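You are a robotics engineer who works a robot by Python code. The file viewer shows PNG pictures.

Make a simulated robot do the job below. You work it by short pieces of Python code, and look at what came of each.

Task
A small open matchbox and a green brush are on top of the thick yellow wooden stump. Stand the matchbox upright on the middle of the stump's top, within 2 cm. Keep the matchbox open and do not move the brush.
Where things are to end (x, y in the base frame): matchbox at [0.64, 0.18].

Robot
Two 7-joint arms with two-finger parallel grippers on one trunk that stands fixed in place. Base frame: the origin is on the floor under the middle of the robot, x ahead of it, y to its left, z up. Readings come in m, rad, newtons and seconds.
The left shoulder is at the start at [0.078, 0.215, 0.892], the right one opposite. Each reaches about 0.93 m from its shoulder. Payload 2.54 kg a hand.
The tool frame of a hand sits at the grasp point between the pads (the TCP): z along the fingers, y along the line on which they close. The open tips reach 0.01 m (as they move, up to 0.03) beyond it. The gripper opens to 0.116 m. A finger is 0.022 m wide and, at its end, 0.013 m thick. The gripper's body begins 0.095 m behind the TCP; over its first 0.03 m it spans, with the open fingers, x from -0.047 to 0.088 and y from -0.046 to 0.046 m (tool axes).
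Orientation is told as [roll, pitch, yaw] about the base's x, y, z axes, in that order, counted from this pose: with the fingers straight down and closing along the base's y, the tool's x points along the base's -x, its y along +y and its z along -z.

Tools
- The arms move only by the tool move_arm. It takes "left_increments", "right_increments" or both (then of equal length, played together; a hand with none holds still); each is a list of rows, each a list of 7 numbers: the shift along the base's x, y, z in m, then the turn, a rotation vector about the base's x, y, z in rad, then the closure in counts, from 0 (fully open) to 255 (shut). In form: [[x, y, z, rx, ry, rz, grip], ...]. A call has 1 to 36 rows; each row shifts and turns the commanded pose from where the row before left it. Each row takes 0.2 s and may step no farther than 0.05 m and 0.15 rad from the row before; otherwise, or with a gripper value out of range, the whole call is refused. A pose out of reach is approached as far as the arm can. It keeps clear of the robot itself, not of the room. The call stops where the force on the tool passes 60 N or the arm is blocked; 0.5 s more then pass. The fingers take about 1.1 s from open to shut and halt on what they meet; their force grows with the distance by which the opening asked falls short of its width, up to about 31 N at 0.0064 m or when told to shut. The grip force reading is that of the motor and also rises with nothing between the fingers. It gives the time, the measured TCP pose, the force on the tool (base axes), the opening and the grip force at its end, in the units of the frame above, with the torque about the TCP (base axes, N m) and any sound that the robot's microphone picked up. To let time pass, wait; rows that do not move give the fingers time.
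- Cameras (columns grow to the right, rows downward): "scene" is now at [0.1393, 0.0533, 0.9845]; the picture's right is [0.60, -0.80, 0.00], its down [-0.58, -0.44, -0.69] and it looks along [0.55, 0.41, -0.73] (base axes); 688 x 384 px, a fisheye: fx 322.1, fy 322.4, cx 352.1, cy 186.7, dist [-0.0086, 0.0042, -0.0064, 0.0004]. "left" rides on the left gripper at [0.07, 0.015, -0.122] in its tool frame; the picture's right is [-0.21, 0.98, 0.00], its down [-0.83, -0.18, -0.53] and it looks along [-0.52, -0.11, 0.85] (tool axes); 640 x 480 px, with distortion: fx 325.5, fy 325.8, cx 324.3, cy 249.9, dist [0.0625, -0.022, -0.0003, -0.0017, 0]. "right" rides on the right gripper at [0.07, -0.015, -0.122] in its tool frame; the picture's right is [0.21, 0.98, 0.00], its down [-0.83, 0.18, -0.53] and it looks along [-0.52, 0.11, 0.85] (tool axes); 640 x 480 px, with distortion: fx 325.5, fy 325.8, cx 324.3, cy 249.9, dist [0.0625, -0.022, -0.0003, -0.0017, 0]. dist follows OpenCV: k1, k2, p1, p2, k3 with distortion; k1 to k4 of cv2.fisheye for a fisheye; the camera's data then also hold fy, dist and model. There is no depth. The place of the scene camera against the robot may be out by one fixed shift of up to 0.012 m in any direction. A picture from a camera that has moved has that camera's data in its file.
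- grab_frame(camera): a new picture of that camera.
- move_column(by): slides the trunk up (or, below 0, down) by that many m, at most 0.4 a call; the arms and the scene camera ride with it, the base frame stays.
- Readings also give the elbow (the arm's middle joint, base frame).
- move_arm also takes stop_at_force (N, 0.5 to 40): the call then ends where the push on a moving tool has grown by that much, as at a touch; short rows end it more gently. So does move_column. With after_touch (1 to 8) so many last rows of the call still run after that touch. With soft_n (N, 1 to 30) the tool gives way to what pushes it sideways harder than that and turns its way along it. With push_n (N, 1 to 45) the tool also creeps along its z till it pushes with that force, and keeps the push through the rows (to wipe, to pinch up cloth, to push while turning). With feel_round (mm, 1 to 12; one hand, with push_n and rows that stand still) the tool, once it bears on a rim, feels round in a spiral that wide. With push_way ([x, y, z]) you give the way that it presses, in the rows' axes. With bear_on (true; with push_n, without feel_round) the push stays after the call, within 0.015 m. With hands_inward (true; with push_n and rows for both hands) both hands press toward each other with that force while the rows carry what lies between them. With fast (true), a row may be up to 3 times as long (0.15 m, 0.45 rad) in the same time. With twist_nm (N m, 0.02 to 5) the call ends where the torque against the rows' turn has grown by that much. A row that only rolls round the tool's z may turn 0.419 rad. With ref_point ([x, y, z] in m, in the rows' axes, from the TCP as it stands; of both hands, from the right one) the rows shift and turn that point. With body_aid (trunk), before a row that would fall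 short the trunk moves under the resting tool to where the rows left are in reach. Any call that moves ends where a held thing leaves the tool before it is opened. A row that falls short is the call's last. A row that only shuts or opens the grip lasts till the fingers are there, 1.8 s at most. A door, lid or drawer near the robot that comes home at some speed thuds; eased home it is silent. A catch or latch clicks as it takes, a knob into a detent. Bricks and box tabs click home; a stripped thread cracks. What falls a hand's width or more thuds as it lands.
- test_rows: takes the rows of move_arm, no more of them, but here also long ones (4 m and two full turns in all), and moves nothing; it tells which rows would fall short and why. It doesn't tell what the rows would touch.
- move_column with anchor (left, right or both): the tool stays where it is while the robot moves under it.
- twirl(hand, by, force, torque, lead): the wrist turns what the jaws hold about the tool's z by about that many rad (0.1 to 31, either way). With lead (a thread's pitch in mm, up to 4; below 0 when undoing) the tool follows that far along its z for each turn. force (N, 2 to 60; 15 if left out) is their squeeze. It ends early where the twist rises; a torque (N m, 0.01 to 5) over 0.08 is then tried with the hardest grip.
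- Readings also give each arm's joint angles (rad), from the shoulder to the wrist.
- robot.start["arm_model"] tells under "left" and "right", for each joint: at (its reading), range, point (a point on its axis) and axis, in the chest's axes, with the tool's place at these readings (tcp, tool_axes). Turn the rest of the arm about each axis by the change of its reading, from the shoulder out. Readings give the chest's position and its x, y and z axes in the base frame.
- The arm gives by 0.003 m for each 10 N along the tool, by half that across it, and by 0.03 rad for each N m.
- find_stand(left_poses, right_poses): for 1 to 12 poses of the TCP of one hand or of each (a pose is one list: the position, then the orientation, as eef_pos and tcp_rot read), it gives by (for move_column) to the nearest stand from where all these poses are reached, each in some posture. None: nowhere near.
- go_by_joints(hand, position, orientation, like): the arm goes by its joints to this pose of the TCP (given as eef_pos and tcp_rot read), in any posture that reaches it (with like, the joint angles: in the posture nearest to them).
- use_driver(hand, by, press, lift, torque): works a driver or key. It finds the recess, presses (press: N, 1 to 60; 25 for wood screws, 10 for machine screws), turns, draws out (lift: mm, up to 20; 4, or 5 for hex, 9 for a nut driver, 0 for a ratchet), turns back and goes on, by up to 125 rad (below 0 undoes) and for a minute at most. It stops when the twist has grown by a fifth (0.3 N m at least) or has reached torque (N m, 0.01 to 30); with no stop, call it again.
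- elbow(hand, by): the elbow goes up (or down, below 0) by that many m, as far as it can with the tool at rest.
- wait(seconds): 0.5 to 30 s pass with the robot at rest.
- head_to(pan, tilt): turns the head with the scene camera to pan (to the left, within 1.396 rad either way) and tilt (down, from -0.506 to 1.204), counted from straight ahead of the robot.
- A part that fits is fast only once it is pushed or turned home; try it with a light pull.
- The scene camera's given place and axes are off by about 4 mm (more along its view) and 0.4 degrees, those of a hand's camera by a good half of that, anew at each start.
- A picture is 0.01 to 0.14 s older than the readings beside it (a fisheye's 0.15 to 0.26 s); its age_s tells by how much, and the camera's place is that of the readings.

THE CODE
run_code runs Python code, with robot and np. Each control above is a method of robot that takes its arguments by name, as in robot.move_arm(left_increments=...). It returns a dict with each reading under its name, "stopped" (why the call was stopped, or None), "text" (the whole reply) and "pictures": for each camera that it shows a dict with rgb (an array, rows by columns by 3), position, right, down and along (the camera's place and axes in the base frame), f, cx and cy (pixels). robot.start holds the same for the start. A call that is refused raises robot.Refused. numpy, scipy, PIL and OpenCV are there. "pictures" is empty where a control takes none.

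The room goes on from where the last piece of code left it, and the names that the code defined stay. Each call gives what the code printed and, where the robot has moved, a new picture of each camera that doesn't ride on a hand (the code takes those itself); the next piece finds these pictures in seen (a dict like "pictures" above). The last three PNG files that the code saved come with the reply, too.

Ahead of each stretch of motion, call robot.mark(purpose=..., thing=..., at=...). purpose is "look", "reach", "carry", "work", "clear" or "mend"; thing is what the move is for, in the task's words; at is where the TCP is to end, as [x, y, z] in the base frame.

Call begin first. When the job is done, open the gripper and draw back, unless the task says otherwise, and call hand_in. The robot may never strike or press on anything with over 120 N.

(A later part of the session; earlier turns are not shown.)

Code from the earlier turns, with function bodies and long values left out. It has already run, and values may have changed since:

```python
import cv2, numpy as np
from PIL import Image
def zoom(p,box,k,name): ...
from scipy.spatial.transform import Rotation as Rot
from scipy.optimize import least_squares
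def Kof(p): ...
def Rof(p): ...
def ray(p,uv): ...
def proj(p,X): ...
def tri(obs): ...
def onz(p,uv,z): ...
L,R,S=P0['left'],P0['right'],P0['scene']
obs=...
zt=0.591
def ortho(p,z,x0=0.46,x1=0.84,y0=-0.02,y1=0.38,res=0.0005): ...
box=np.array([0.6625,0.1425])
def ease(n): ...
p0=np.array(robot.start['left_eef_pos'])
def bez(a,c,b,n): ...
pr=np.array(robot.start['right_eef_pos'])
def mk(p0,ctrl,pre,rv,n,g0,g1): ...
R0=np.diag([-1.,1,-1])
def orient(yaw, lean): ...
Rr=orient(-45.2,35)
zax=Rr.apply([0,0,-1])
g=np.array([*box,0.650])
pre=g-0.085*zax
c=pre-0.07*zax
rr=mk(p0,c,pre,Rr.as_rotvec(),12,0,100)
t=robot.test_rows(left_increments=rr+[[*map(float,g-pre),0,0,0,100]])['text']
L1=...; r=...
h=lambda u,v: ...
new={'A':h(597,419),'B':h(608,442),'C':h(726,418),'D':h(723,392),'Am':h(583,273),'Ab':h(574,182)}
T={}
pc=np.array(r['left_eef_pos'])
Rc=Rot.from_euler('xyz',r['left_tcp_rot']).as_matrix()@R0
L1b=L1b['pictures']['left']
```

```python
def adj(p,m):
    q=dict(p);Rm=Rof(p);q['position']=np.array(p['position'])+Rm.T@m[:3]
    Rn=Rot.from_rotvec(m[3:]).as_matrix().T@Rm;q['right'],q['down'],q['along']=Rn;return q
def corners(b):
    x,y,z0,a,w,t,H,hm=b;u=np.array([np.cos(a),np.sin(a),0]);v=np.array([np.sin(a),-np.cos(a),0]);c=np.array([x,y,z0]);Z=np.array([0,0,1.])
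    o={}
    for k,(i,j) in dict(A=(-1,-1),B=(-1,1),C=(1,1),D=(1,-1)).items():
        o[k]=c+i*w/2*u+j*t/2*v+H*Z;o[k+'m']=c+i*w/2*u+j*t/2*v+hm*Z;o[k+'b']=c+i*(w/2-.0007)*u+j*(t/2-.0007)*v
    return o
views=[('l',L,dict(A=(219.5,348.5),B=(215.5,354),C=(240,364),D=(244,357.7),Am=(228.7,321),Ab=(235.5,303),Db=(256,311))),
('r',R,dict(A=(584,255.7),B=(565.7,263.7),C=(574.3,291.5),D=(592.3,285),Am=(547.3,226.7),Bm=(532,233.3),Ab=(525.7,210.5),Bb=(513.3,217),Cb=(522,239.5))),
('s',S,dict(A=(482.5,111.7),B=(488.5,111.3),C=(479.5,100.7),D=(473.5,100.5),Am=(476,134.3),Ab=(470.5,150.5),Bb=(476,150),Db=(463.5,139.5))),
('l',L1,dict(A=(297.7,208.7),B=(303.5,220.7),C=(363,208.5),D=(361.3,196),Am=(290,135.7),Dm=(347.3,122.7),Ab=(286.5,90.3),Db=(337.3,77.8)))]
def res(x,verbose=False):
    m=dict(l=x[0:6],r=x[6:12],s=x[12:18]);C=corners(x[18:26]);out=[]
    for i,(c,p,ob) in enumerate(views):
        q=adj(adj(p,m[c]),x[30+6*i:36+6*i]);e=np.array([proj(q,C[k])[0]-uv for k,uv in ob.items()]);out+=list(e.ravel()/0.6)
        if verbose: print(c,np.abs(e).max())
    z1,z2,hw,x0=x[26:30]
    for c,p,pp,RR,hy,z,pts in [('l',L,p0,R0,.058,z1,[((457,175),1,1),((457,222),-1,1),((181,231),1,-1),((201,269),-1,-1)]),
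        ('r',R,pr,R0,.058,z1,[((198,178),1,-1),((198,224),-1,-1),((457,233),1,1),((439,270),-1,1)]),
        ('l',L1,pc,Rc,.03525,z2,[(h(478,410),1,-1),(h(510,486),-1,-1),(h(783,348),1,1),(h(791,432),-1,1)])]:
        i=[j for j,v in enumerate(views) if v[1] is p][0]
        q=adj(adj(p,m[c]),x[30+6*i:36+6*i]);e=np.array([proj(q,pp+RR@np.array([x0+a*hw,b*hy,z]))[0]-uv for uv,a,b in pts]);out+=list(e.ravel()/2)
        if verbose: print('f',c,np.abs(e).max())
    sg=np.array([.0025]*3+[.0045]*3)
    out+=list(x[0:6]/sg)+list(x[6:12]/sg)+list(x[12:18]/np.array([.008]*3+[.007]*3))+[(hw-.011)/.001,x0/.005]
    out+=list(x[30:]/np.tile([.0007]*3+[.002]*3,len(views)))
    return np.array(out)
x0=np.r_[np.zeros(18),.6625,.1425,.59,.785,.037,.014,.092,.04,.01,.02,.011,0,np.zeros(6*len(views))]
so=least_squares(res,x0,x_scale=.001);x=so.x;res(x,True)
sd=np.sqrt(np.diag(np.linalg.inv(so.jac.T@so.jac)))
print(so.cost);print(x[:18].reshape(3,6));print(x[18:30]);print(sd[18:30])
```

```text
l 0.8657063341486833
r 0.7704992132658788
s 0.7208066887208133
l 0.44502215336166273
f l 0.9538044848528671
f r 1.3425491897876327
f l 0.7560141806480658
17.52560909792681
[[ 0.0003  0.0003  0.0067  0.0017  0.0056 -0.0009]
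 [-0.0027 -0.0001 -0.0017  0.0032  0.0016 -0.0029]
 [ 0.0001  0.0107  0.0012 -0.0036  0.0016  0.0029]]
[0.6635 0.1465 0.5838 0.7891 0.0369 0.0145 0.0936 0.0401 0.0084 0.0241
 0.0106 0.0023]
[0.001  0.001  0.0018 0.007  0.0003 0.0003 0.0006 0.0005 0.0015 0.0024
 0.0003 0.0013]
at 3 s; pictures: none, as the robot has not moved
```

```python
M=dict(l=x[0:6].copy(),r=x[6:12].copy(),s=x[12:18].copy());B0=x[18:26].copy()
g=np.array([B0[0],B0[1],0.643])-0.013*zax
print(g,g-pre)
n=7;e=ease(n);d=g-pre
rr=[[*map(float,d*(e[i+1]-e[i])),0,0,0,int(round(100+28*e[i+1]))] for i in range(n)]
t=robot.test_rows(left_increments=rr)['text'];print(t)
if 'every row' in t:
    robot.mark(purpose='reach',thing='matchbox',at=[float(v) for v in g])
    r=robot.move_arm(left_increments=rr);print(r['text'])
    L2=robot.grab_frame(camera='left')['pictures']['left'];R2=robot.grab_frame(camera='right')['pictures']['right']
    Image.fromarray(L2['rgb']).resize((1280,960),Image.BICUBIC).save('l.png');zoom(R2,(450,150,640,340),5,'r.png')
```

```text
[0.6583 0.1518 0.6536] [ 0.0301 -0.0253 -0.066 ]
every row is in reach
time: 4.5
left_eef_pos: [0.6585, 0.1514, 0.6523]
left_tcp_rot: [0.003, -0.614, -0.792]
left_ft_force: [0.1, 0.3, -0.5]
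left_ft_torque: [-0.01, -0.01, 0.02]
left_grip_width: 0.0593
left_gripper_force: 0.1
left_joint angles: [-1.098, 2.424, 0.75, 1.688, 1.974, -0.454, -0.105]
left_elbow: [0.3252, 0.4339, 1.0078]
right_eef_pos: [0.6124, -0.0952, 0.7932]
right_tcp_rot: [0.0, 0.001, -0.001]
right_ft_force: [0.4, -0.1, -0.4]
right_ft_torque: [-0.02, 0.01, 0.0]
right_grip_width: 0.1161
right_gripper_force: 0.0
right_joint angles: [1.658, 0.429, -1.311, 1.349, -1.557, 1.876, -2.21]
right_elbow: [0.404, -0.3432, 0.9255]
left joints allow a turn about the tool's z of: [2.967, -3.316]
trunk travel left (down, up): [-0.129, 0.16]
chest position: [0.048, -0.0002, 0.8925]
chest axes: [[1.0, 0.0, 0.0], [0.0, 1.0, 0.0], [0.0, 0.0, 1.0]]
head pan, tilt: [0.642, 0.815]
at 5 s; pictures: scene, l.png, r.png
```

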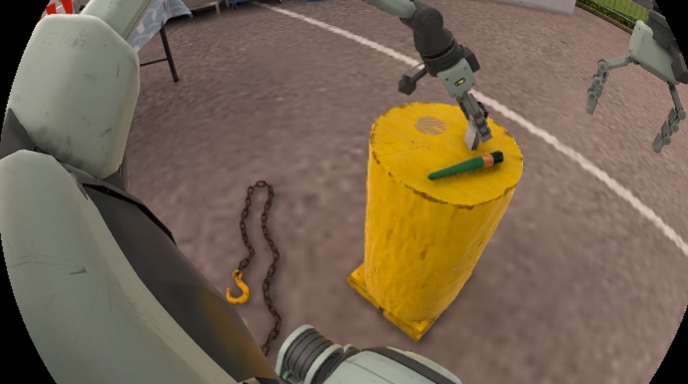

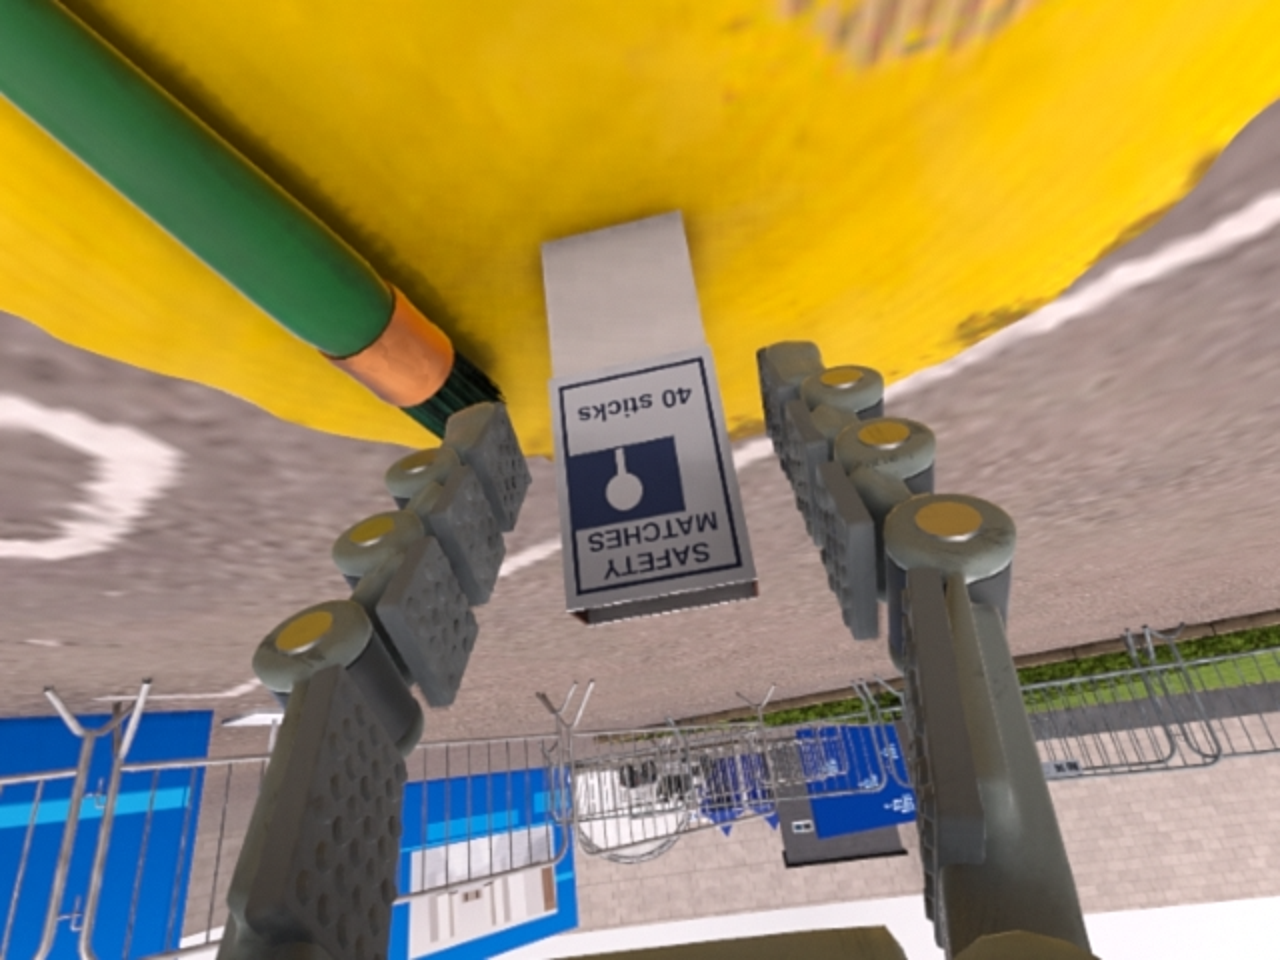

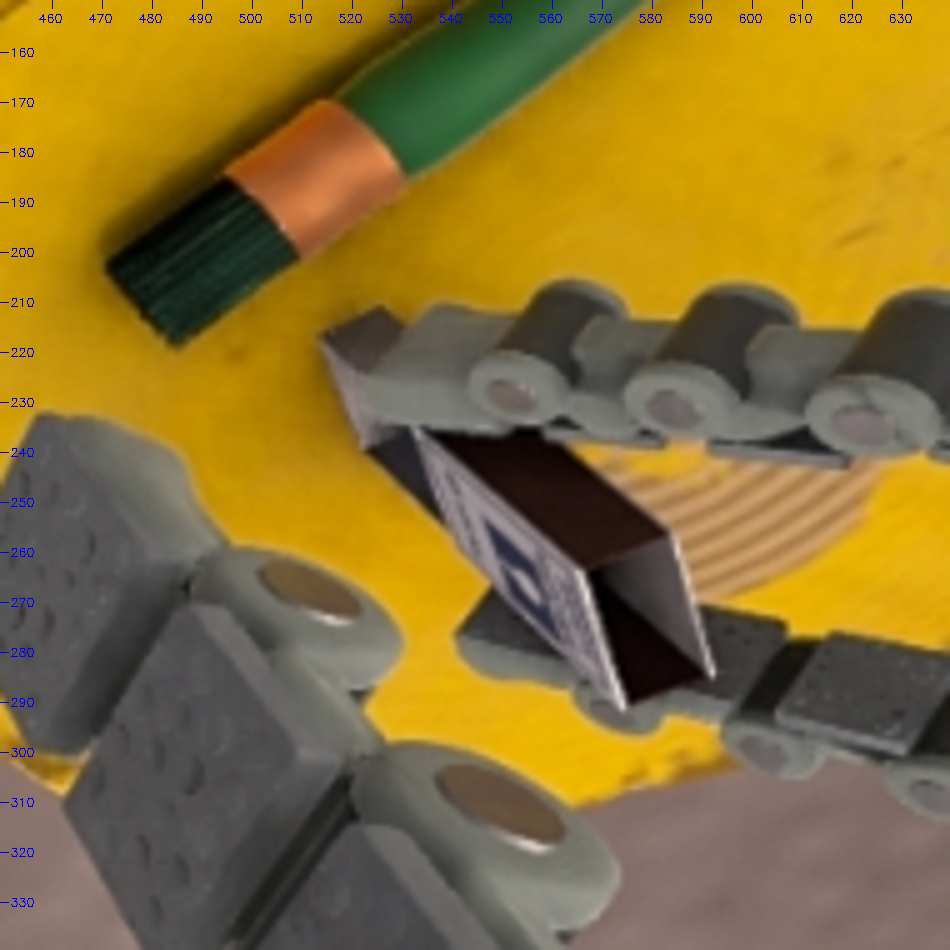

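```python
C=corners(B0);q=adj(L2,M['l'])
for k in ['A','D','Am','Dm','Ab','Db']: print(k,proj(q,C[k])[0]*2+.5)
robot.mark(purpose='reach',thing='matchbox',at=[float(v) for v in g])
r=robot.move_arm(left_increments=[[0,0,0,0,0,0,c] for c in (160,180,180)]);print(r['text'])
L3=robot.grab_frame(camera='left')['pictures']['left'];R3=robot.grab_frame(camera='right')['pictures']['right']
Image.fromarray(L3['rgb']).resize((1280,960),Image.BICUBIC).save('l.png');zoom(R3,(450,150,640,340),5,'r.png')
```

```text
A [566.026  614.1993]
D [753.8002 581.4001]
Am [547.5131 383.6496]
Dm [707.5638 349.0111]
Ab [539.5148 249.2902]
Db [678.4899 215.6878]
time: 5.9
left_eef_pos: [0.6585, 0.1513, 0.6524]
left_tcp_rot: [0.003, -0.614, -0.792]
left_ft_force: [-0.1, 0.1, -1.0]
left_mean force: [0.28, 0.06, -0.09]
left_ft_torque: [-0.01, 0.0, 0.01]
left_grip_width: 0.0367
left_gripper_force: 9.5
left_joint angles: [-1.098, 2.424, 0.75, 1.688, 1.972, -0.454, -0.105]
left_elbow: [0.3252, 0.4339, 1.0078]
right_eef_pos: [0.6124, -0.0952, 0.7931]
right_tcp_rot: [0.0, 0.001, -0.001]
right_ft_force: [-1.1, 0.0, -0.5]
right_mean force: [-0.04, -0.26, -0.28]
right_ft_torque: [0.02, 0.02, -0.03]
right_grip_width: 0.1161
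right_gripper_force: 0.1
right_joint angles: [1.658, 0.429, -1.311, 1.349, -1.557, 1.876, -2.21]
right_elbow: [0.404, -0.3432, 0.9255]
left joints allow a turn about the tool's z of: [2.967, -3.316]
trunk travel left (down, up): [-0.129, 0.16]
chest position: [0.048, -0.0002, 0.8925]
chest axes: [[1.0, 0.0, 0.0], [0.0, 1.0, 0.0], [0.0, 0.0, 1.0]]
head pan, tilt: [0.642, 0.815]
at 6 s; pictures: scene, l.png, r.png
```

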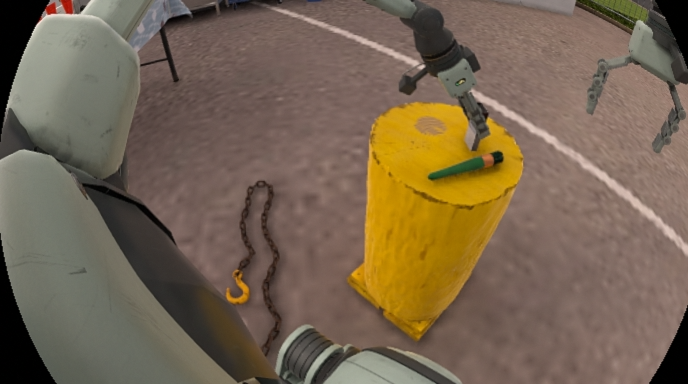

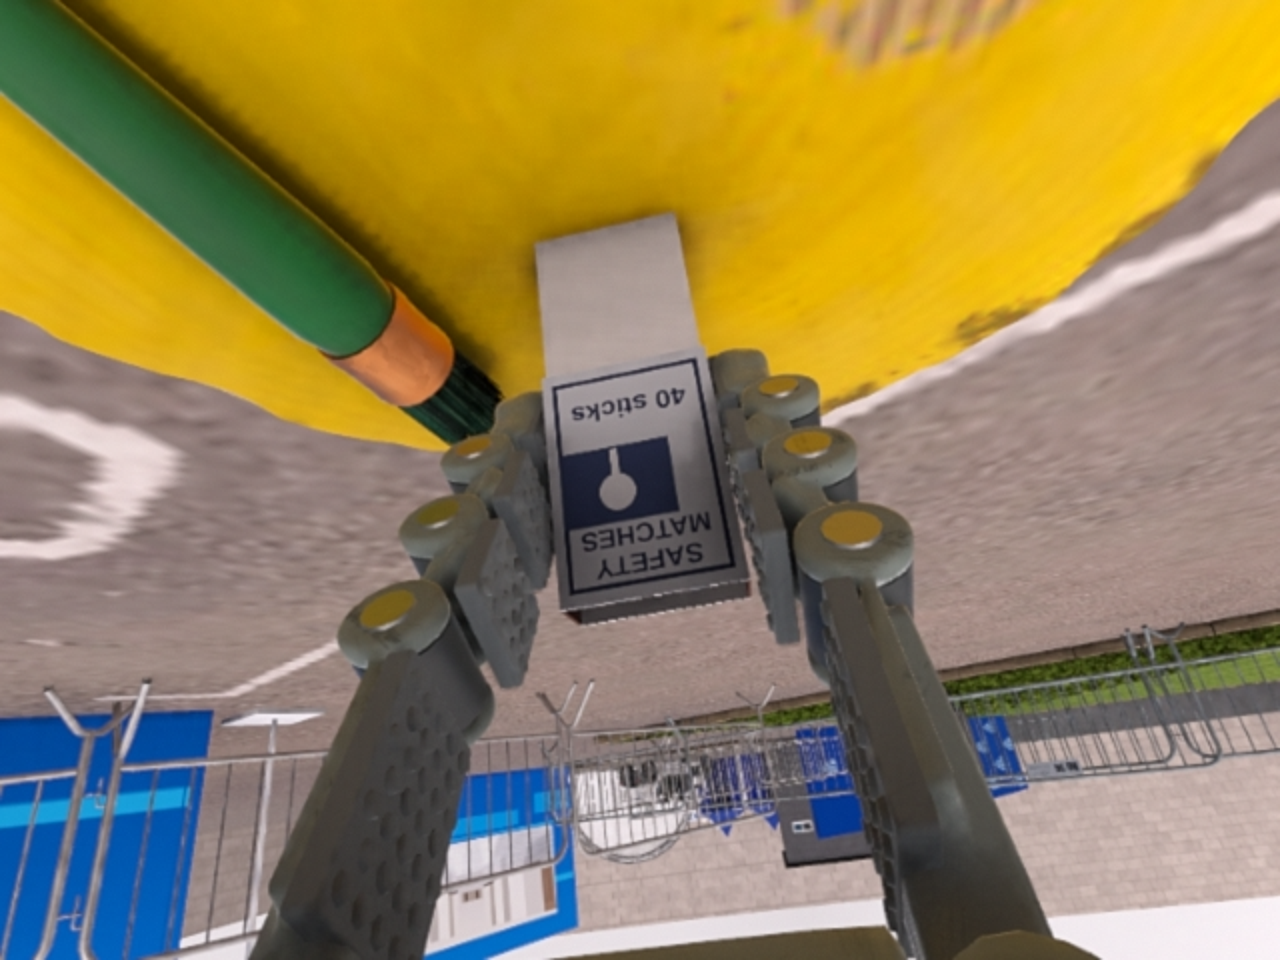

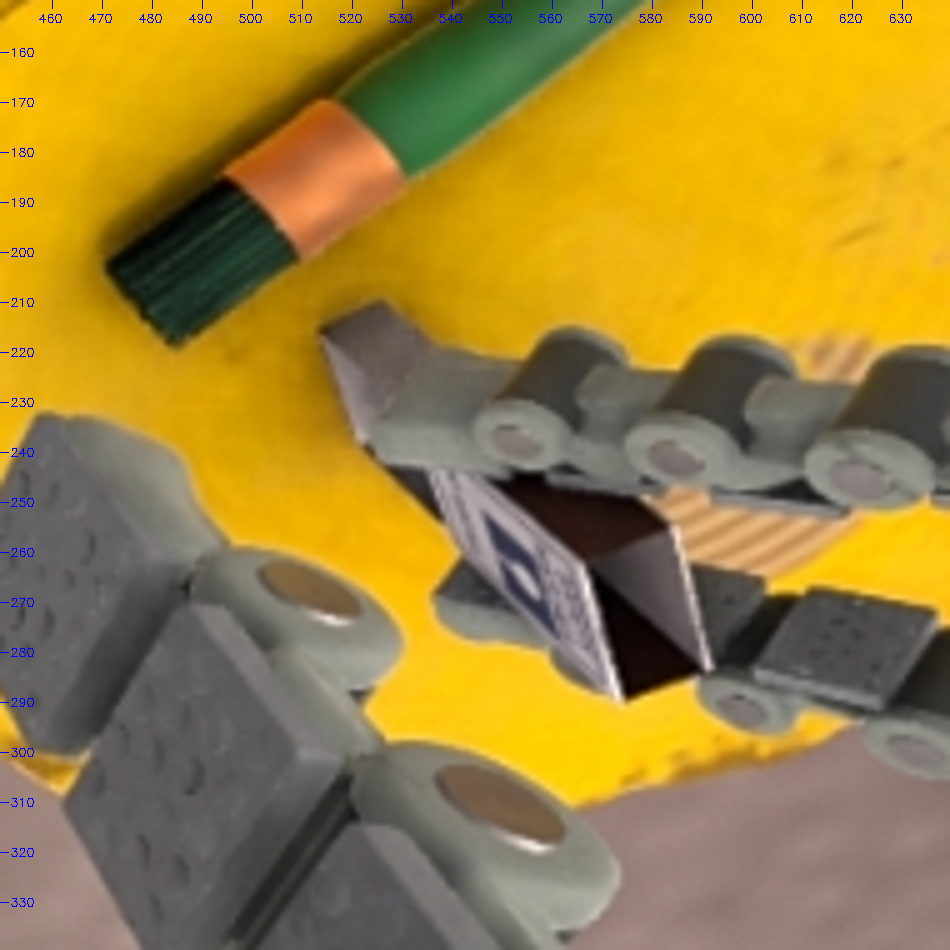

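```python
pg=np.array(r['left_eef_pos'])
dxy=np.array([0.640,0.181])-np.array([0.663,0.146])
fr=np.array([0,0,0.03,0.17,0.40,0.65,0.86,0.98,1.0]);hz=np.array([0,.003,.009,.015,.018,.017,.013,.008,.005])
Q=np.c_[fr[:,None]*dxy,hz]
rr=[[*map(float,Q[i+1]-Q[i]),0,0,0,180] for i in range(len(Q)-1)]
t=robot.test_rows(left_increments=rr)['text'];print(t)
if 'every row' in t:
    robot.mark(purpose='carry',thing='matchbox',at=[float(v) for v in pg+np.r_[dxy,0]])
    r=robot.move_arm(left_increments=rr);print(r['text'])
    L4=robot.grab_frame(camera='left')['pictures']['left'];R4=robot.grab_frame(camera='right')['pictures']['right']
    Image.fromarray(L4['rgb']).resize((1280,960),Image.BICUBIC).save('l.png');zoom(R4,(450,120,640,310),5,'r.png')
```

```text
every row is in reach
time: 7.9
left_eef_pos: [0.6357, 0.1877, 0.6575]
left_tcp_rot: [-0.003, -0.612, -0.788]
left_ft_force: [0.6, -0.8, -1.0]
left_ft_torque: [0.04, -0.01, 0.0]
left_grip_width: 0.0367
left_gripper_force: 8.6
left_joint angles: [-1.049, 2.3, 0.726, 1.765, 1.958, -0.489, -0.159]
left_elbow: [0.2947, 0.4712, 1.0019]
right_eef_pos: [0.6124, -0.0952, 0.7931]
right_tcp_rot: [0.0, 0.001, -0.001]
right_ft_force: [0.2, 0.0, 0.6]
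right_ft_torque: [0.01, -0.02, 0.04]
right_grip_width: 0.1161
right_gripper_force: 0.0
right_joint angles: [1.658, 0.429, -1.311, 1.349, -1.557, 1.876, -2.21]
right_elbow: [0.404, -0.3432, 0.9255]
left joints allow a turn about the tool's z of: [2.793, -3.84]
trunk travel left (down, up): [-0.129, 0.16]
chest position: [0.048, -0.0002, 0.8925]
chest axes: [[1.0, 0.0, 0.0], [0.0, 1.0, 0.0], [0.0, 0.0, 1.0]]
head pan, tilt: [0.642, 0.815]
at 8 s; pictures: scene, l.png, r.png
```

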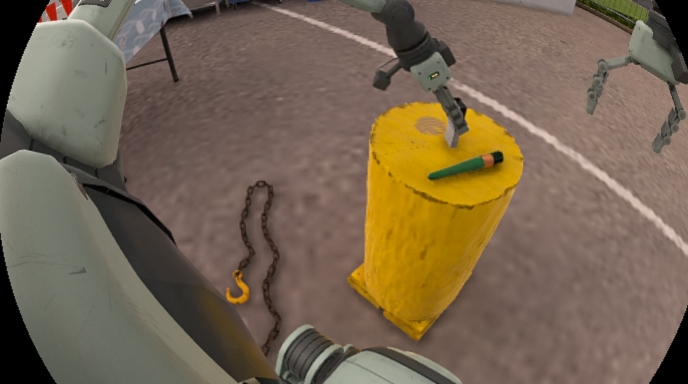

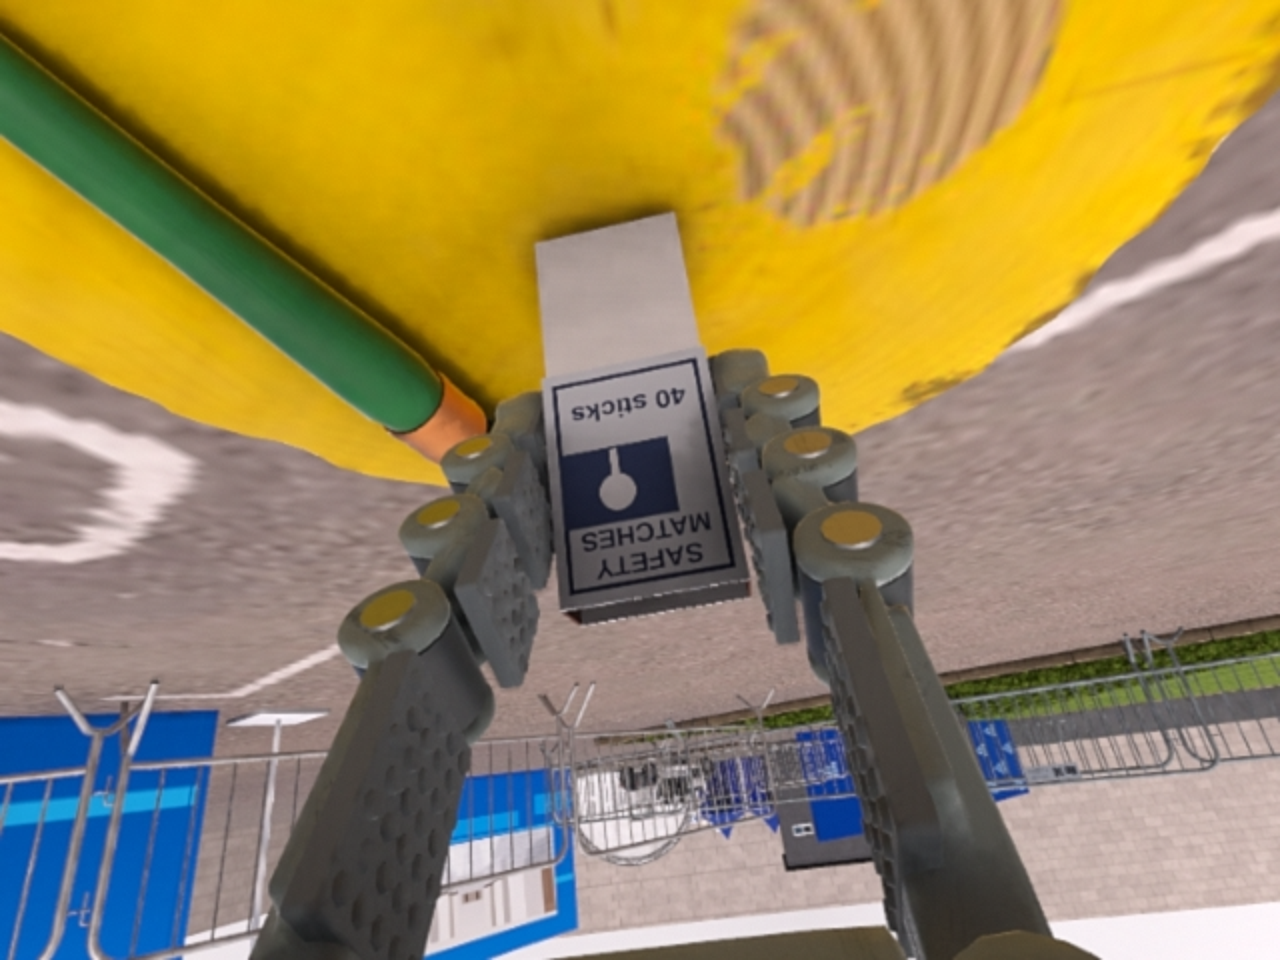

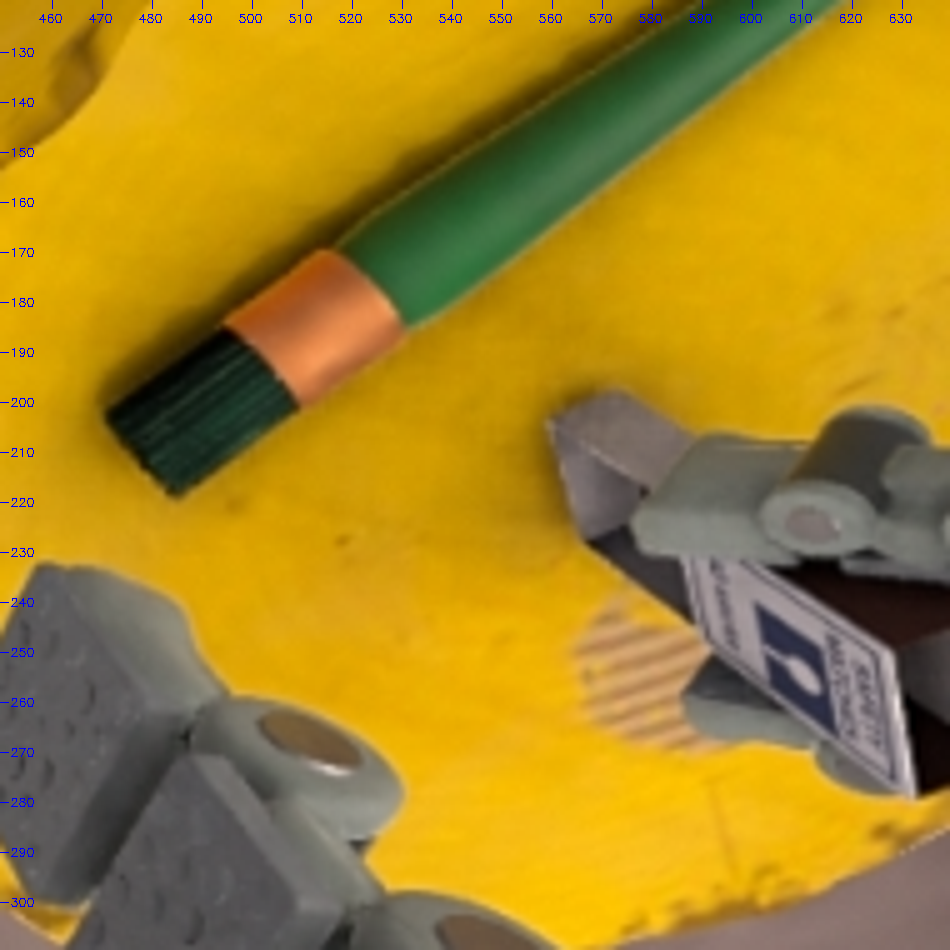

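```python
r=robot.move_arm(left_increments=[[0,0,dz,0,0,0,180] for dz in (-.002,-.0015,-.001,-.0006,-.0004)],stop_at_force=1.5);print(r['text'],r['stopped'])
L5=robot.grab_frame(camera='left')['pictures']['left'];R5=robot.grab_frame(camera='right')['pictures']['right']
Image.fromarray(L5['rgb']).resize((1280,960),Image.BICUBIC).save('l.png');zoom(R5,(450,120,640,310),5,'r.png')
```

```text
time: 9.1
left_eef_pos: [0.6351, 0.1861, 0.6537]
left_tcp_rot: [-0.003, -0.61, -0.79]
left_ft_force: [-0.2, -0.4, 0.3]
left_ft_torque: [0.0, -0.01, 0.01]
left_grip_width: 0.0367
left_gripper_force: 9.5
left_joint angles: [-1.058, 2.307, 0.723, 1.761, 1.953, -0.478, -0.155]
left_elbow: [0.2987, 0.4654, 1.0013]
right_eef_pos: [0.6124, -0.0952, 0.7932]
right_tcp_rot: [0.0, 0.001, -0.001]
right_ft_force: [-0.1, 0.1, -0.2]
right_ft_torque: [0.05, -0.01, 0.01]
right_grip_width: 0.1161
right_gripper_force: 0.0
right_joint angles: [1.658, 0.429, -1.311, 1.349, -1.557, 1.876, -2.21]
right_elbow: [0.404, -0.3432, 0.9255]
left joints allow a turn about the tool's z of: [2.793, -3.84]
trunk travel left (down, up): [-0.129, 0.16]
chest position: [0.048, -0.0002, 0.8925]
chest axes: [[1.0, 0.0, 0.0], [0.0, 1.0, 0.0], [0.0, 0.0, 1.0]]
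head pan, tilt: [0.642, 0.815] None
at 9 s; pictures: scene, l.png, r.png
```

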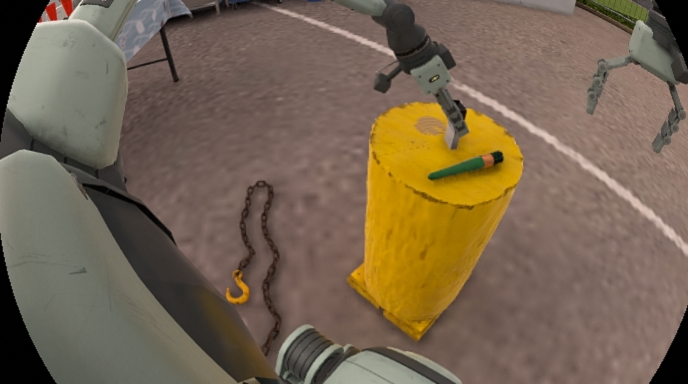

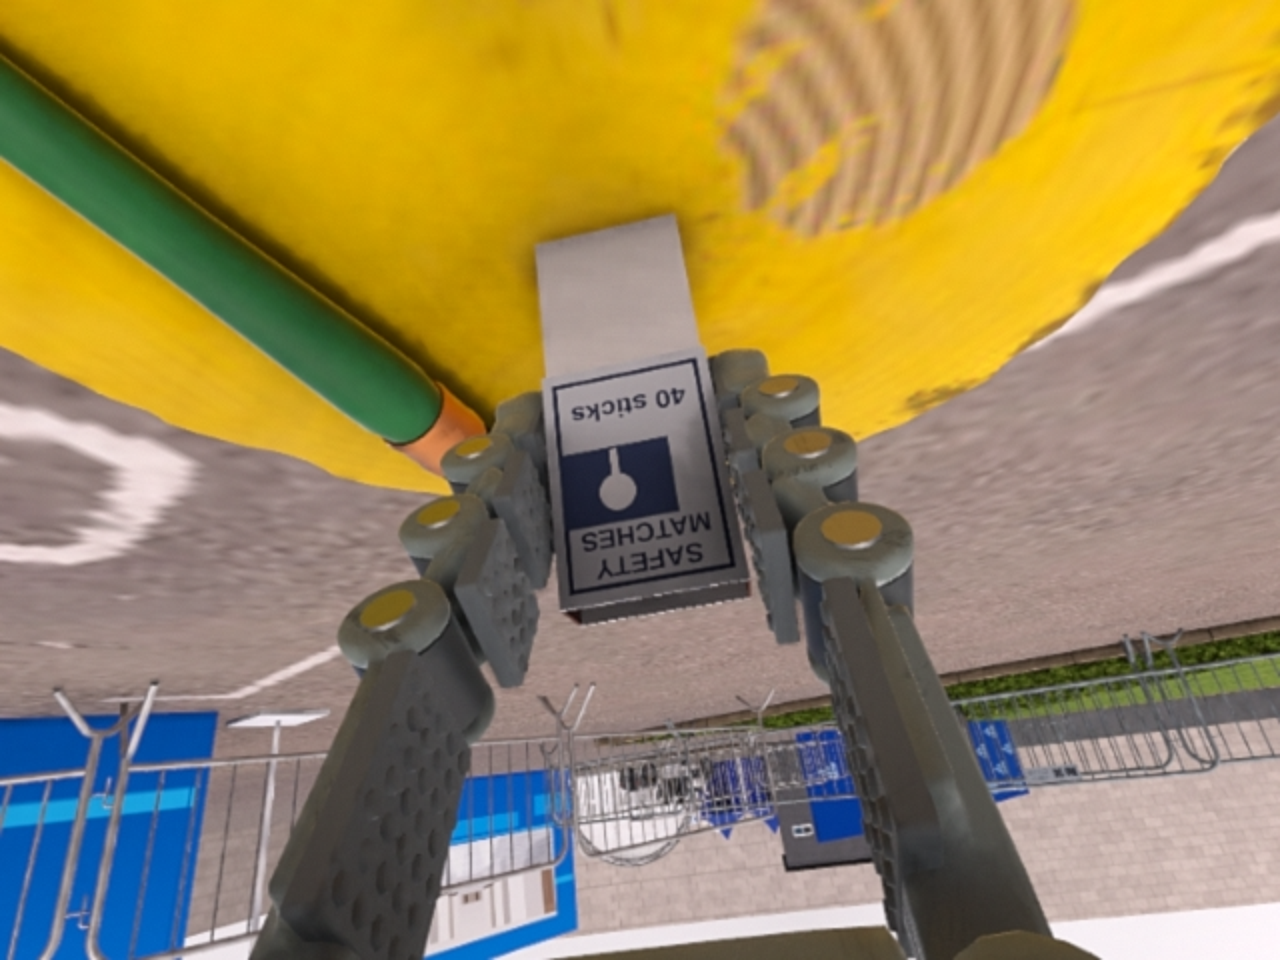

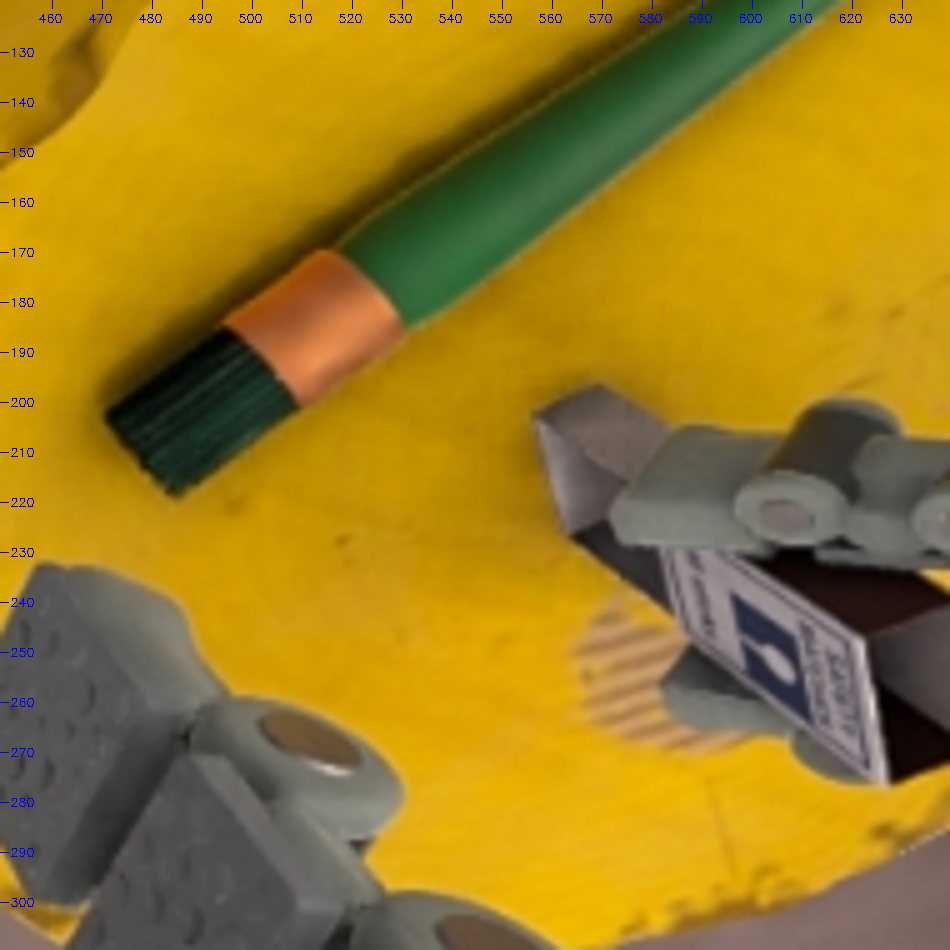

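```python
def edge(p,u0,u1,v0,v1):
    out=[]
    for u in range(u0,u1):
        c=p['rgb'][v0:v1,u,2].astype(float);lo=c[:3].mean();hi=c[-3:].mean();m=(lo+hi)/2
        i=np.argmax(c>m);out.append(v0+i-1+(m-c[i-1])/(c[i]-c[i-1]))
    return np.mean(out)
ims=[]
for nm,p in dict(L2=L2,L3=L3,L4=L4,L5=L5).items():
    a=cv2.cvtColor(L3['rgb'],cv2.COLOR_RGB2GRAY).astype(np.float32)[190:285,285:350];b=cv2.cvtColor(p['rgb'],cv2.COLOR_RGB2GRAY).astype(np.float32)[190:285,285:350]
    print(nm,edge(p,275,290,108,128),edge(p,318,333,100,120),cv2.findTransformECC(a,b,np.eye(2,3,dtype=np.float32),cv2.MOTION_TRANSLATION)[1][:,2])
    ims.append(cv2.resize(p['rgb'][90:200,250:370],None,fx=4,fy=4,interpolation=cv2.INTER_CUBIC))
Image.fromarray(np.vstack([np.hstack(ims[:2]),np.hstack(ims[2:])])).save('c.png')
```

```text
L2 118.42322127581038 108.07481311367069 [ 3.146  -0.0635]
L3 117.7838231069182 108.05739929945126 [-0. -0.]
L4 117.67798844674853 107.83702447879655 [-0.0053 -0.0096]
L5 118.68477198163471 108.8022275565459 [-0.0321 -0.0286]
at 9 s; pictures: c.png
```

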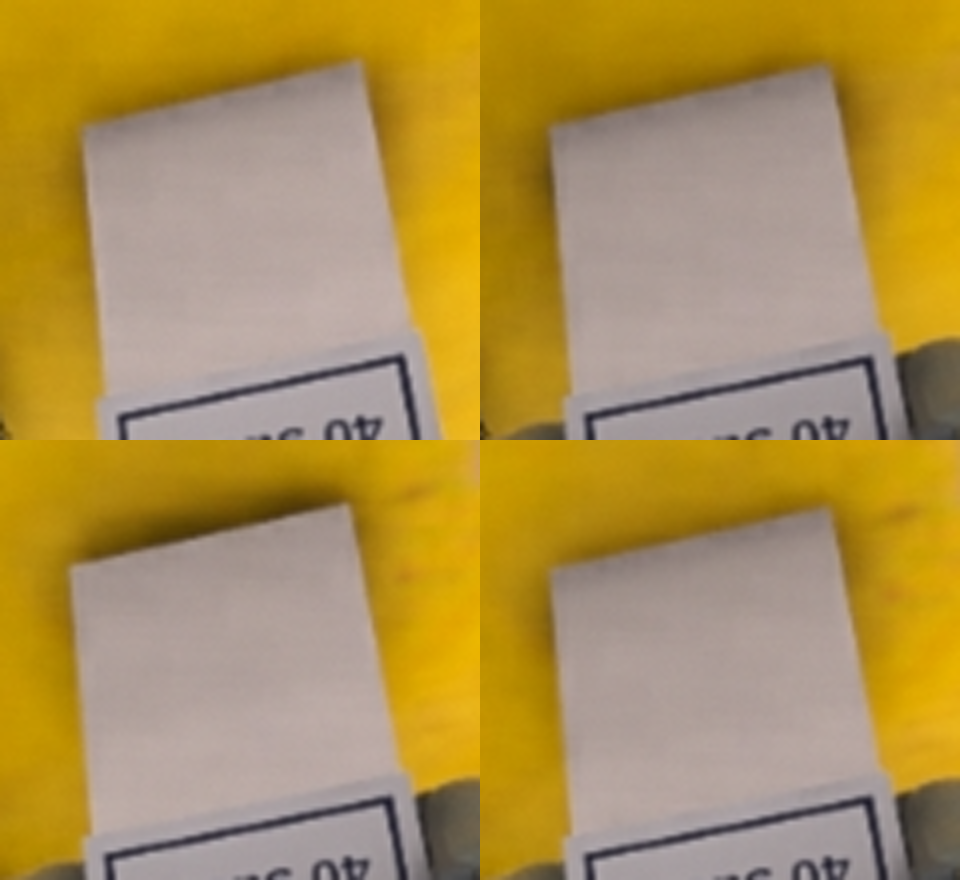

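```python
pn=np.array(r['left_eef_pos']);d=-0.14*zax
n=7;e=ease(n)
rr=[[0,0,0,0,0,0,165],[0,0,0,0,0,0,120]]+[[*map(float,d*(e[i+1]-e[i])),0,0,0,max(0,120-22*(i+1))] for i in range(n)]
t=robot.test_rows(left_increments=rr)['text'];print(t)
if 'every row' in t:
    robot.mark(purpose='clear',thing='matchbox',at=[float(v) for v in pn+d])
    r=robot.move_arm(left_increments=rr);print(r['text'],r['stopped'])
    L6=robot.grab_frame(camera='left')['pictures']['left'];R6=robot.grab_frame(camera='right')['pictures']['right']
    Image.fromarray(L6['rgb']).resize((1280,960),Image.BICUBIC).save('l.png');zoom(R6,(450,120,640,310),5,'r.png')
```

```text
every row is in reach
time: 11.8
left_eef_pos: [0.5785, 0.2465, 0.7666]
left_tcp_rot: [-0.004, -0.608, -0.783]
left_ft_force: [0.4, 0.6, -0.2]
left_ft_torque: [0.02, 0.01, -0.03]
left_grip_width: 0.1156
left_gripper_force: 0.0
left_joint angles: [-0.717, 2.032, 0.716, 1.915, 2.011, -0.81, -0.223]
left_elbow: [0.1985, 0.5242, 1.0089]
right_eef_pos: [0.6124, -0.0952, 0.7931]
right_tcp_rot: [0.0, 0.001, -0.001]
right_ft_force: [-1.3, 0.4, -0.1]
right_ft_torque: [-0.01, 0.03, 0.04]
right_grip_width: 0.1161
right_gripper_force: 0.1
right_joint angles: [1.658, 0.429, -1.311, 1.349, -1.557, 1.876, -2.21]
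right_elbow: [0.404, -0.3432, 0.9255]
left joints allow a turn about the tool's z of: [2.793, -3.84]
trunk travel left (down, up): [-0.129, 0.16]
chest position: [0.048, -0.0002, 0.8925]
chest axes: [[1.0, 0.0, -0.0001], [0.0, 1.0, 0.0], [0.0001, 0.0, 1.0]]
head pan, tilt: [0.642, 0.815] None
at 12 s; pictures: scene, l.png, r.png
```

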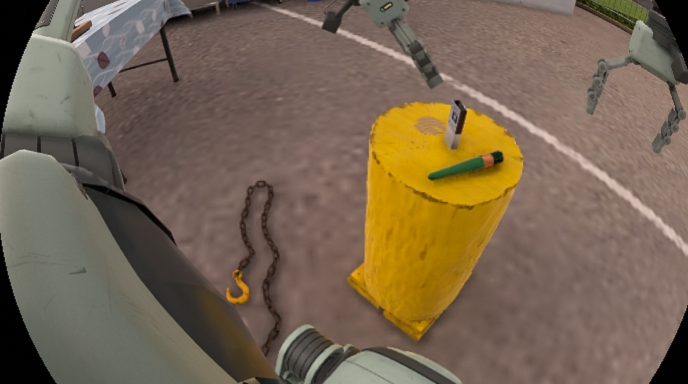

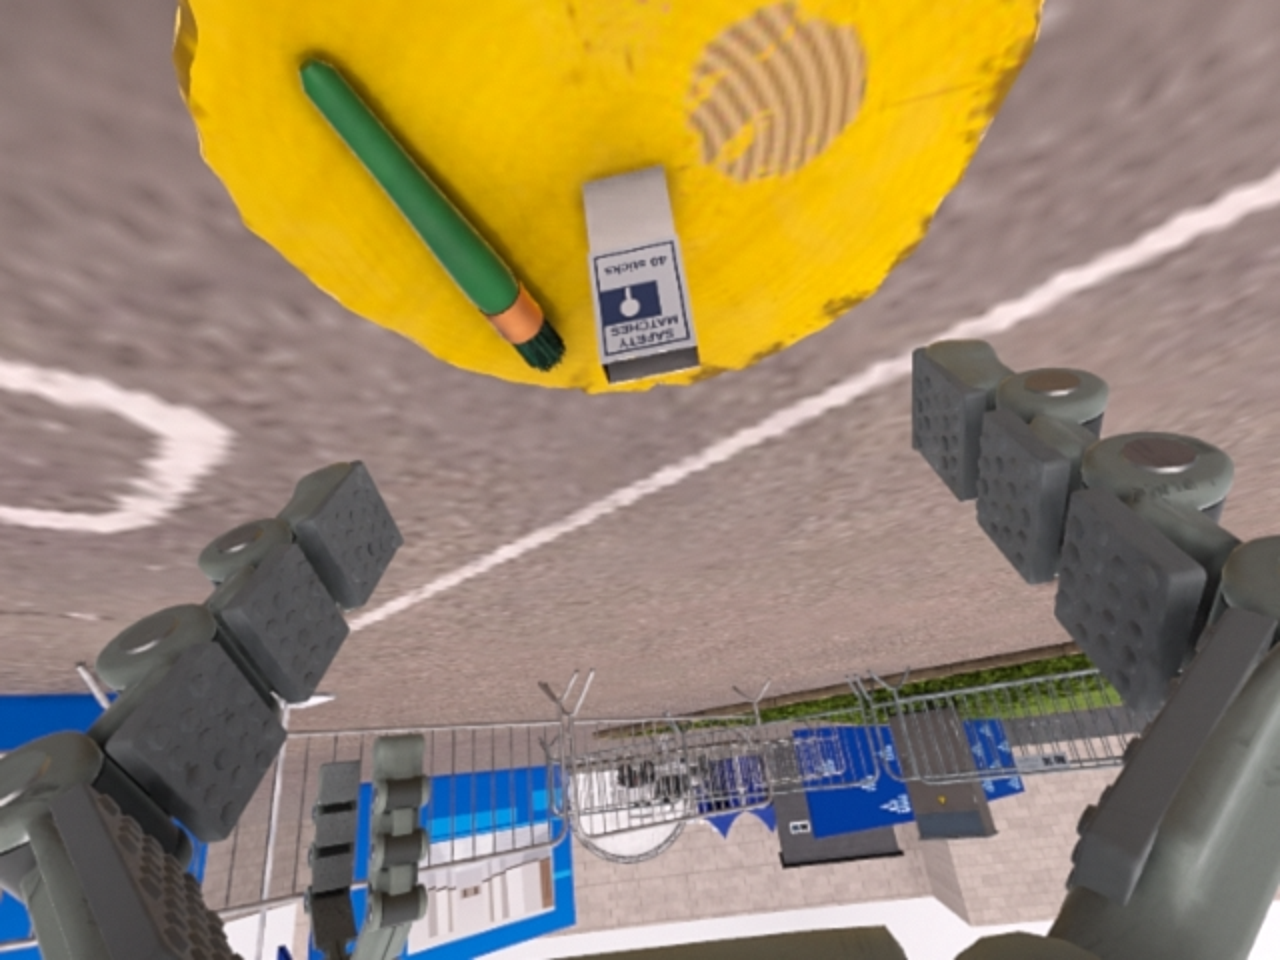

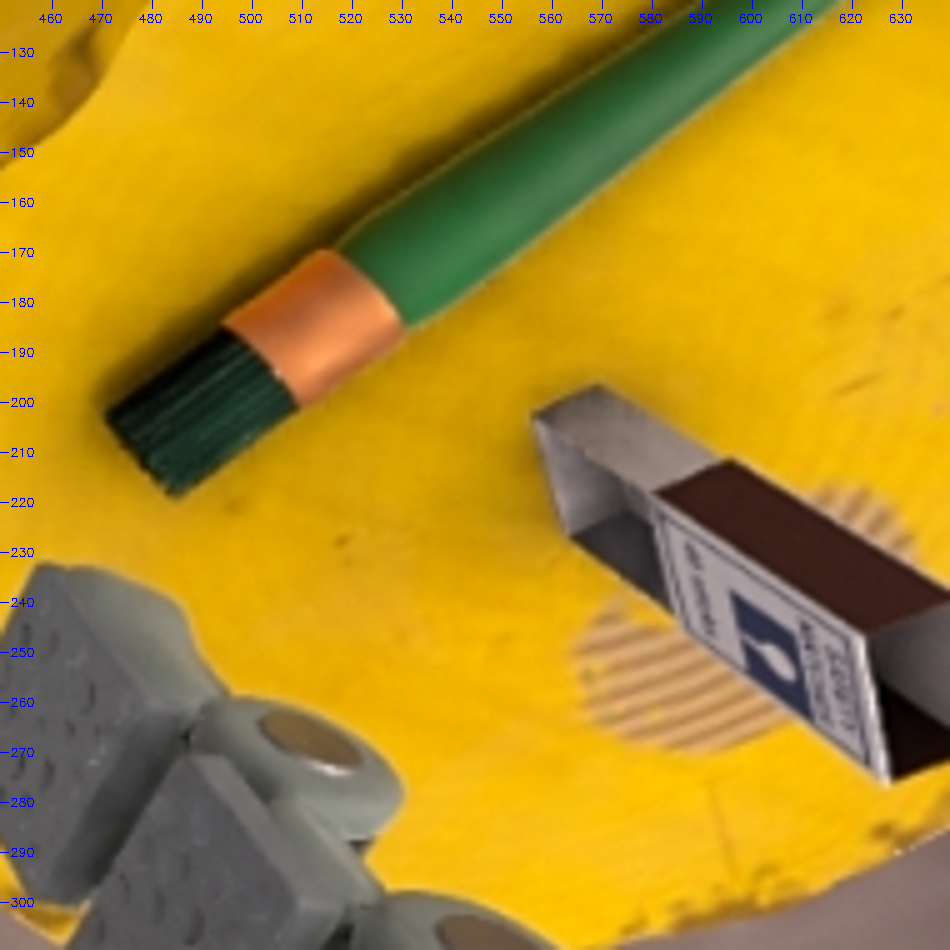

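```python
l,r_=adj(L6,M['l']),adj(R6,M['r'])
vs=[(l,dict(A=h(601,365),B=h(609,385),C=h(700,367),D=h(697,346),Ab=h(583,183),Db=h(664,165),Am=h(589,254))),(r_,dict(B=(621.5,246.5),C=(626.5,277),Am=(595.7,211),Bm=(580,218),Ab=(569,196),Bb=(555.5,202),Cb=(562.5,226.5)))]
f=lambda b:np.concatenate([proj(p,corners(b)[k])[0]-uv for p,o in vs for k,uv in o.items()])
so=least_squares(f,B0,x_scale=.001);print(so.x,np.abs(so.fun).max(),B0)
def br(p):
    a=p['rgb'].astype(int);m=(a[...,1]>a[...,0]+25)&(a[...,1]>a[...,2]+10);m[:,:460]=0;m[230:]=0;return np.argwhere(m).mean(0),m.sum()
print(br(R),br(R6))
```

```text
[0.6397 0.1817 0.5831 0.757  0.0368 0.0142 0.0935 0.0399] 0.733967630864754 [0.6635 0.1465 0.5838 0.7891 0.0369 0.0145 0.0936 0.0401]
(array([141.498 , 576.1227]), np.int64(2022)) (array([141.8218, 575.5979]), np.int64(2059))
at 12 s; pictures: none, as the robot has not moved
```

Request:
hand_in()

```text
Handed in.
```

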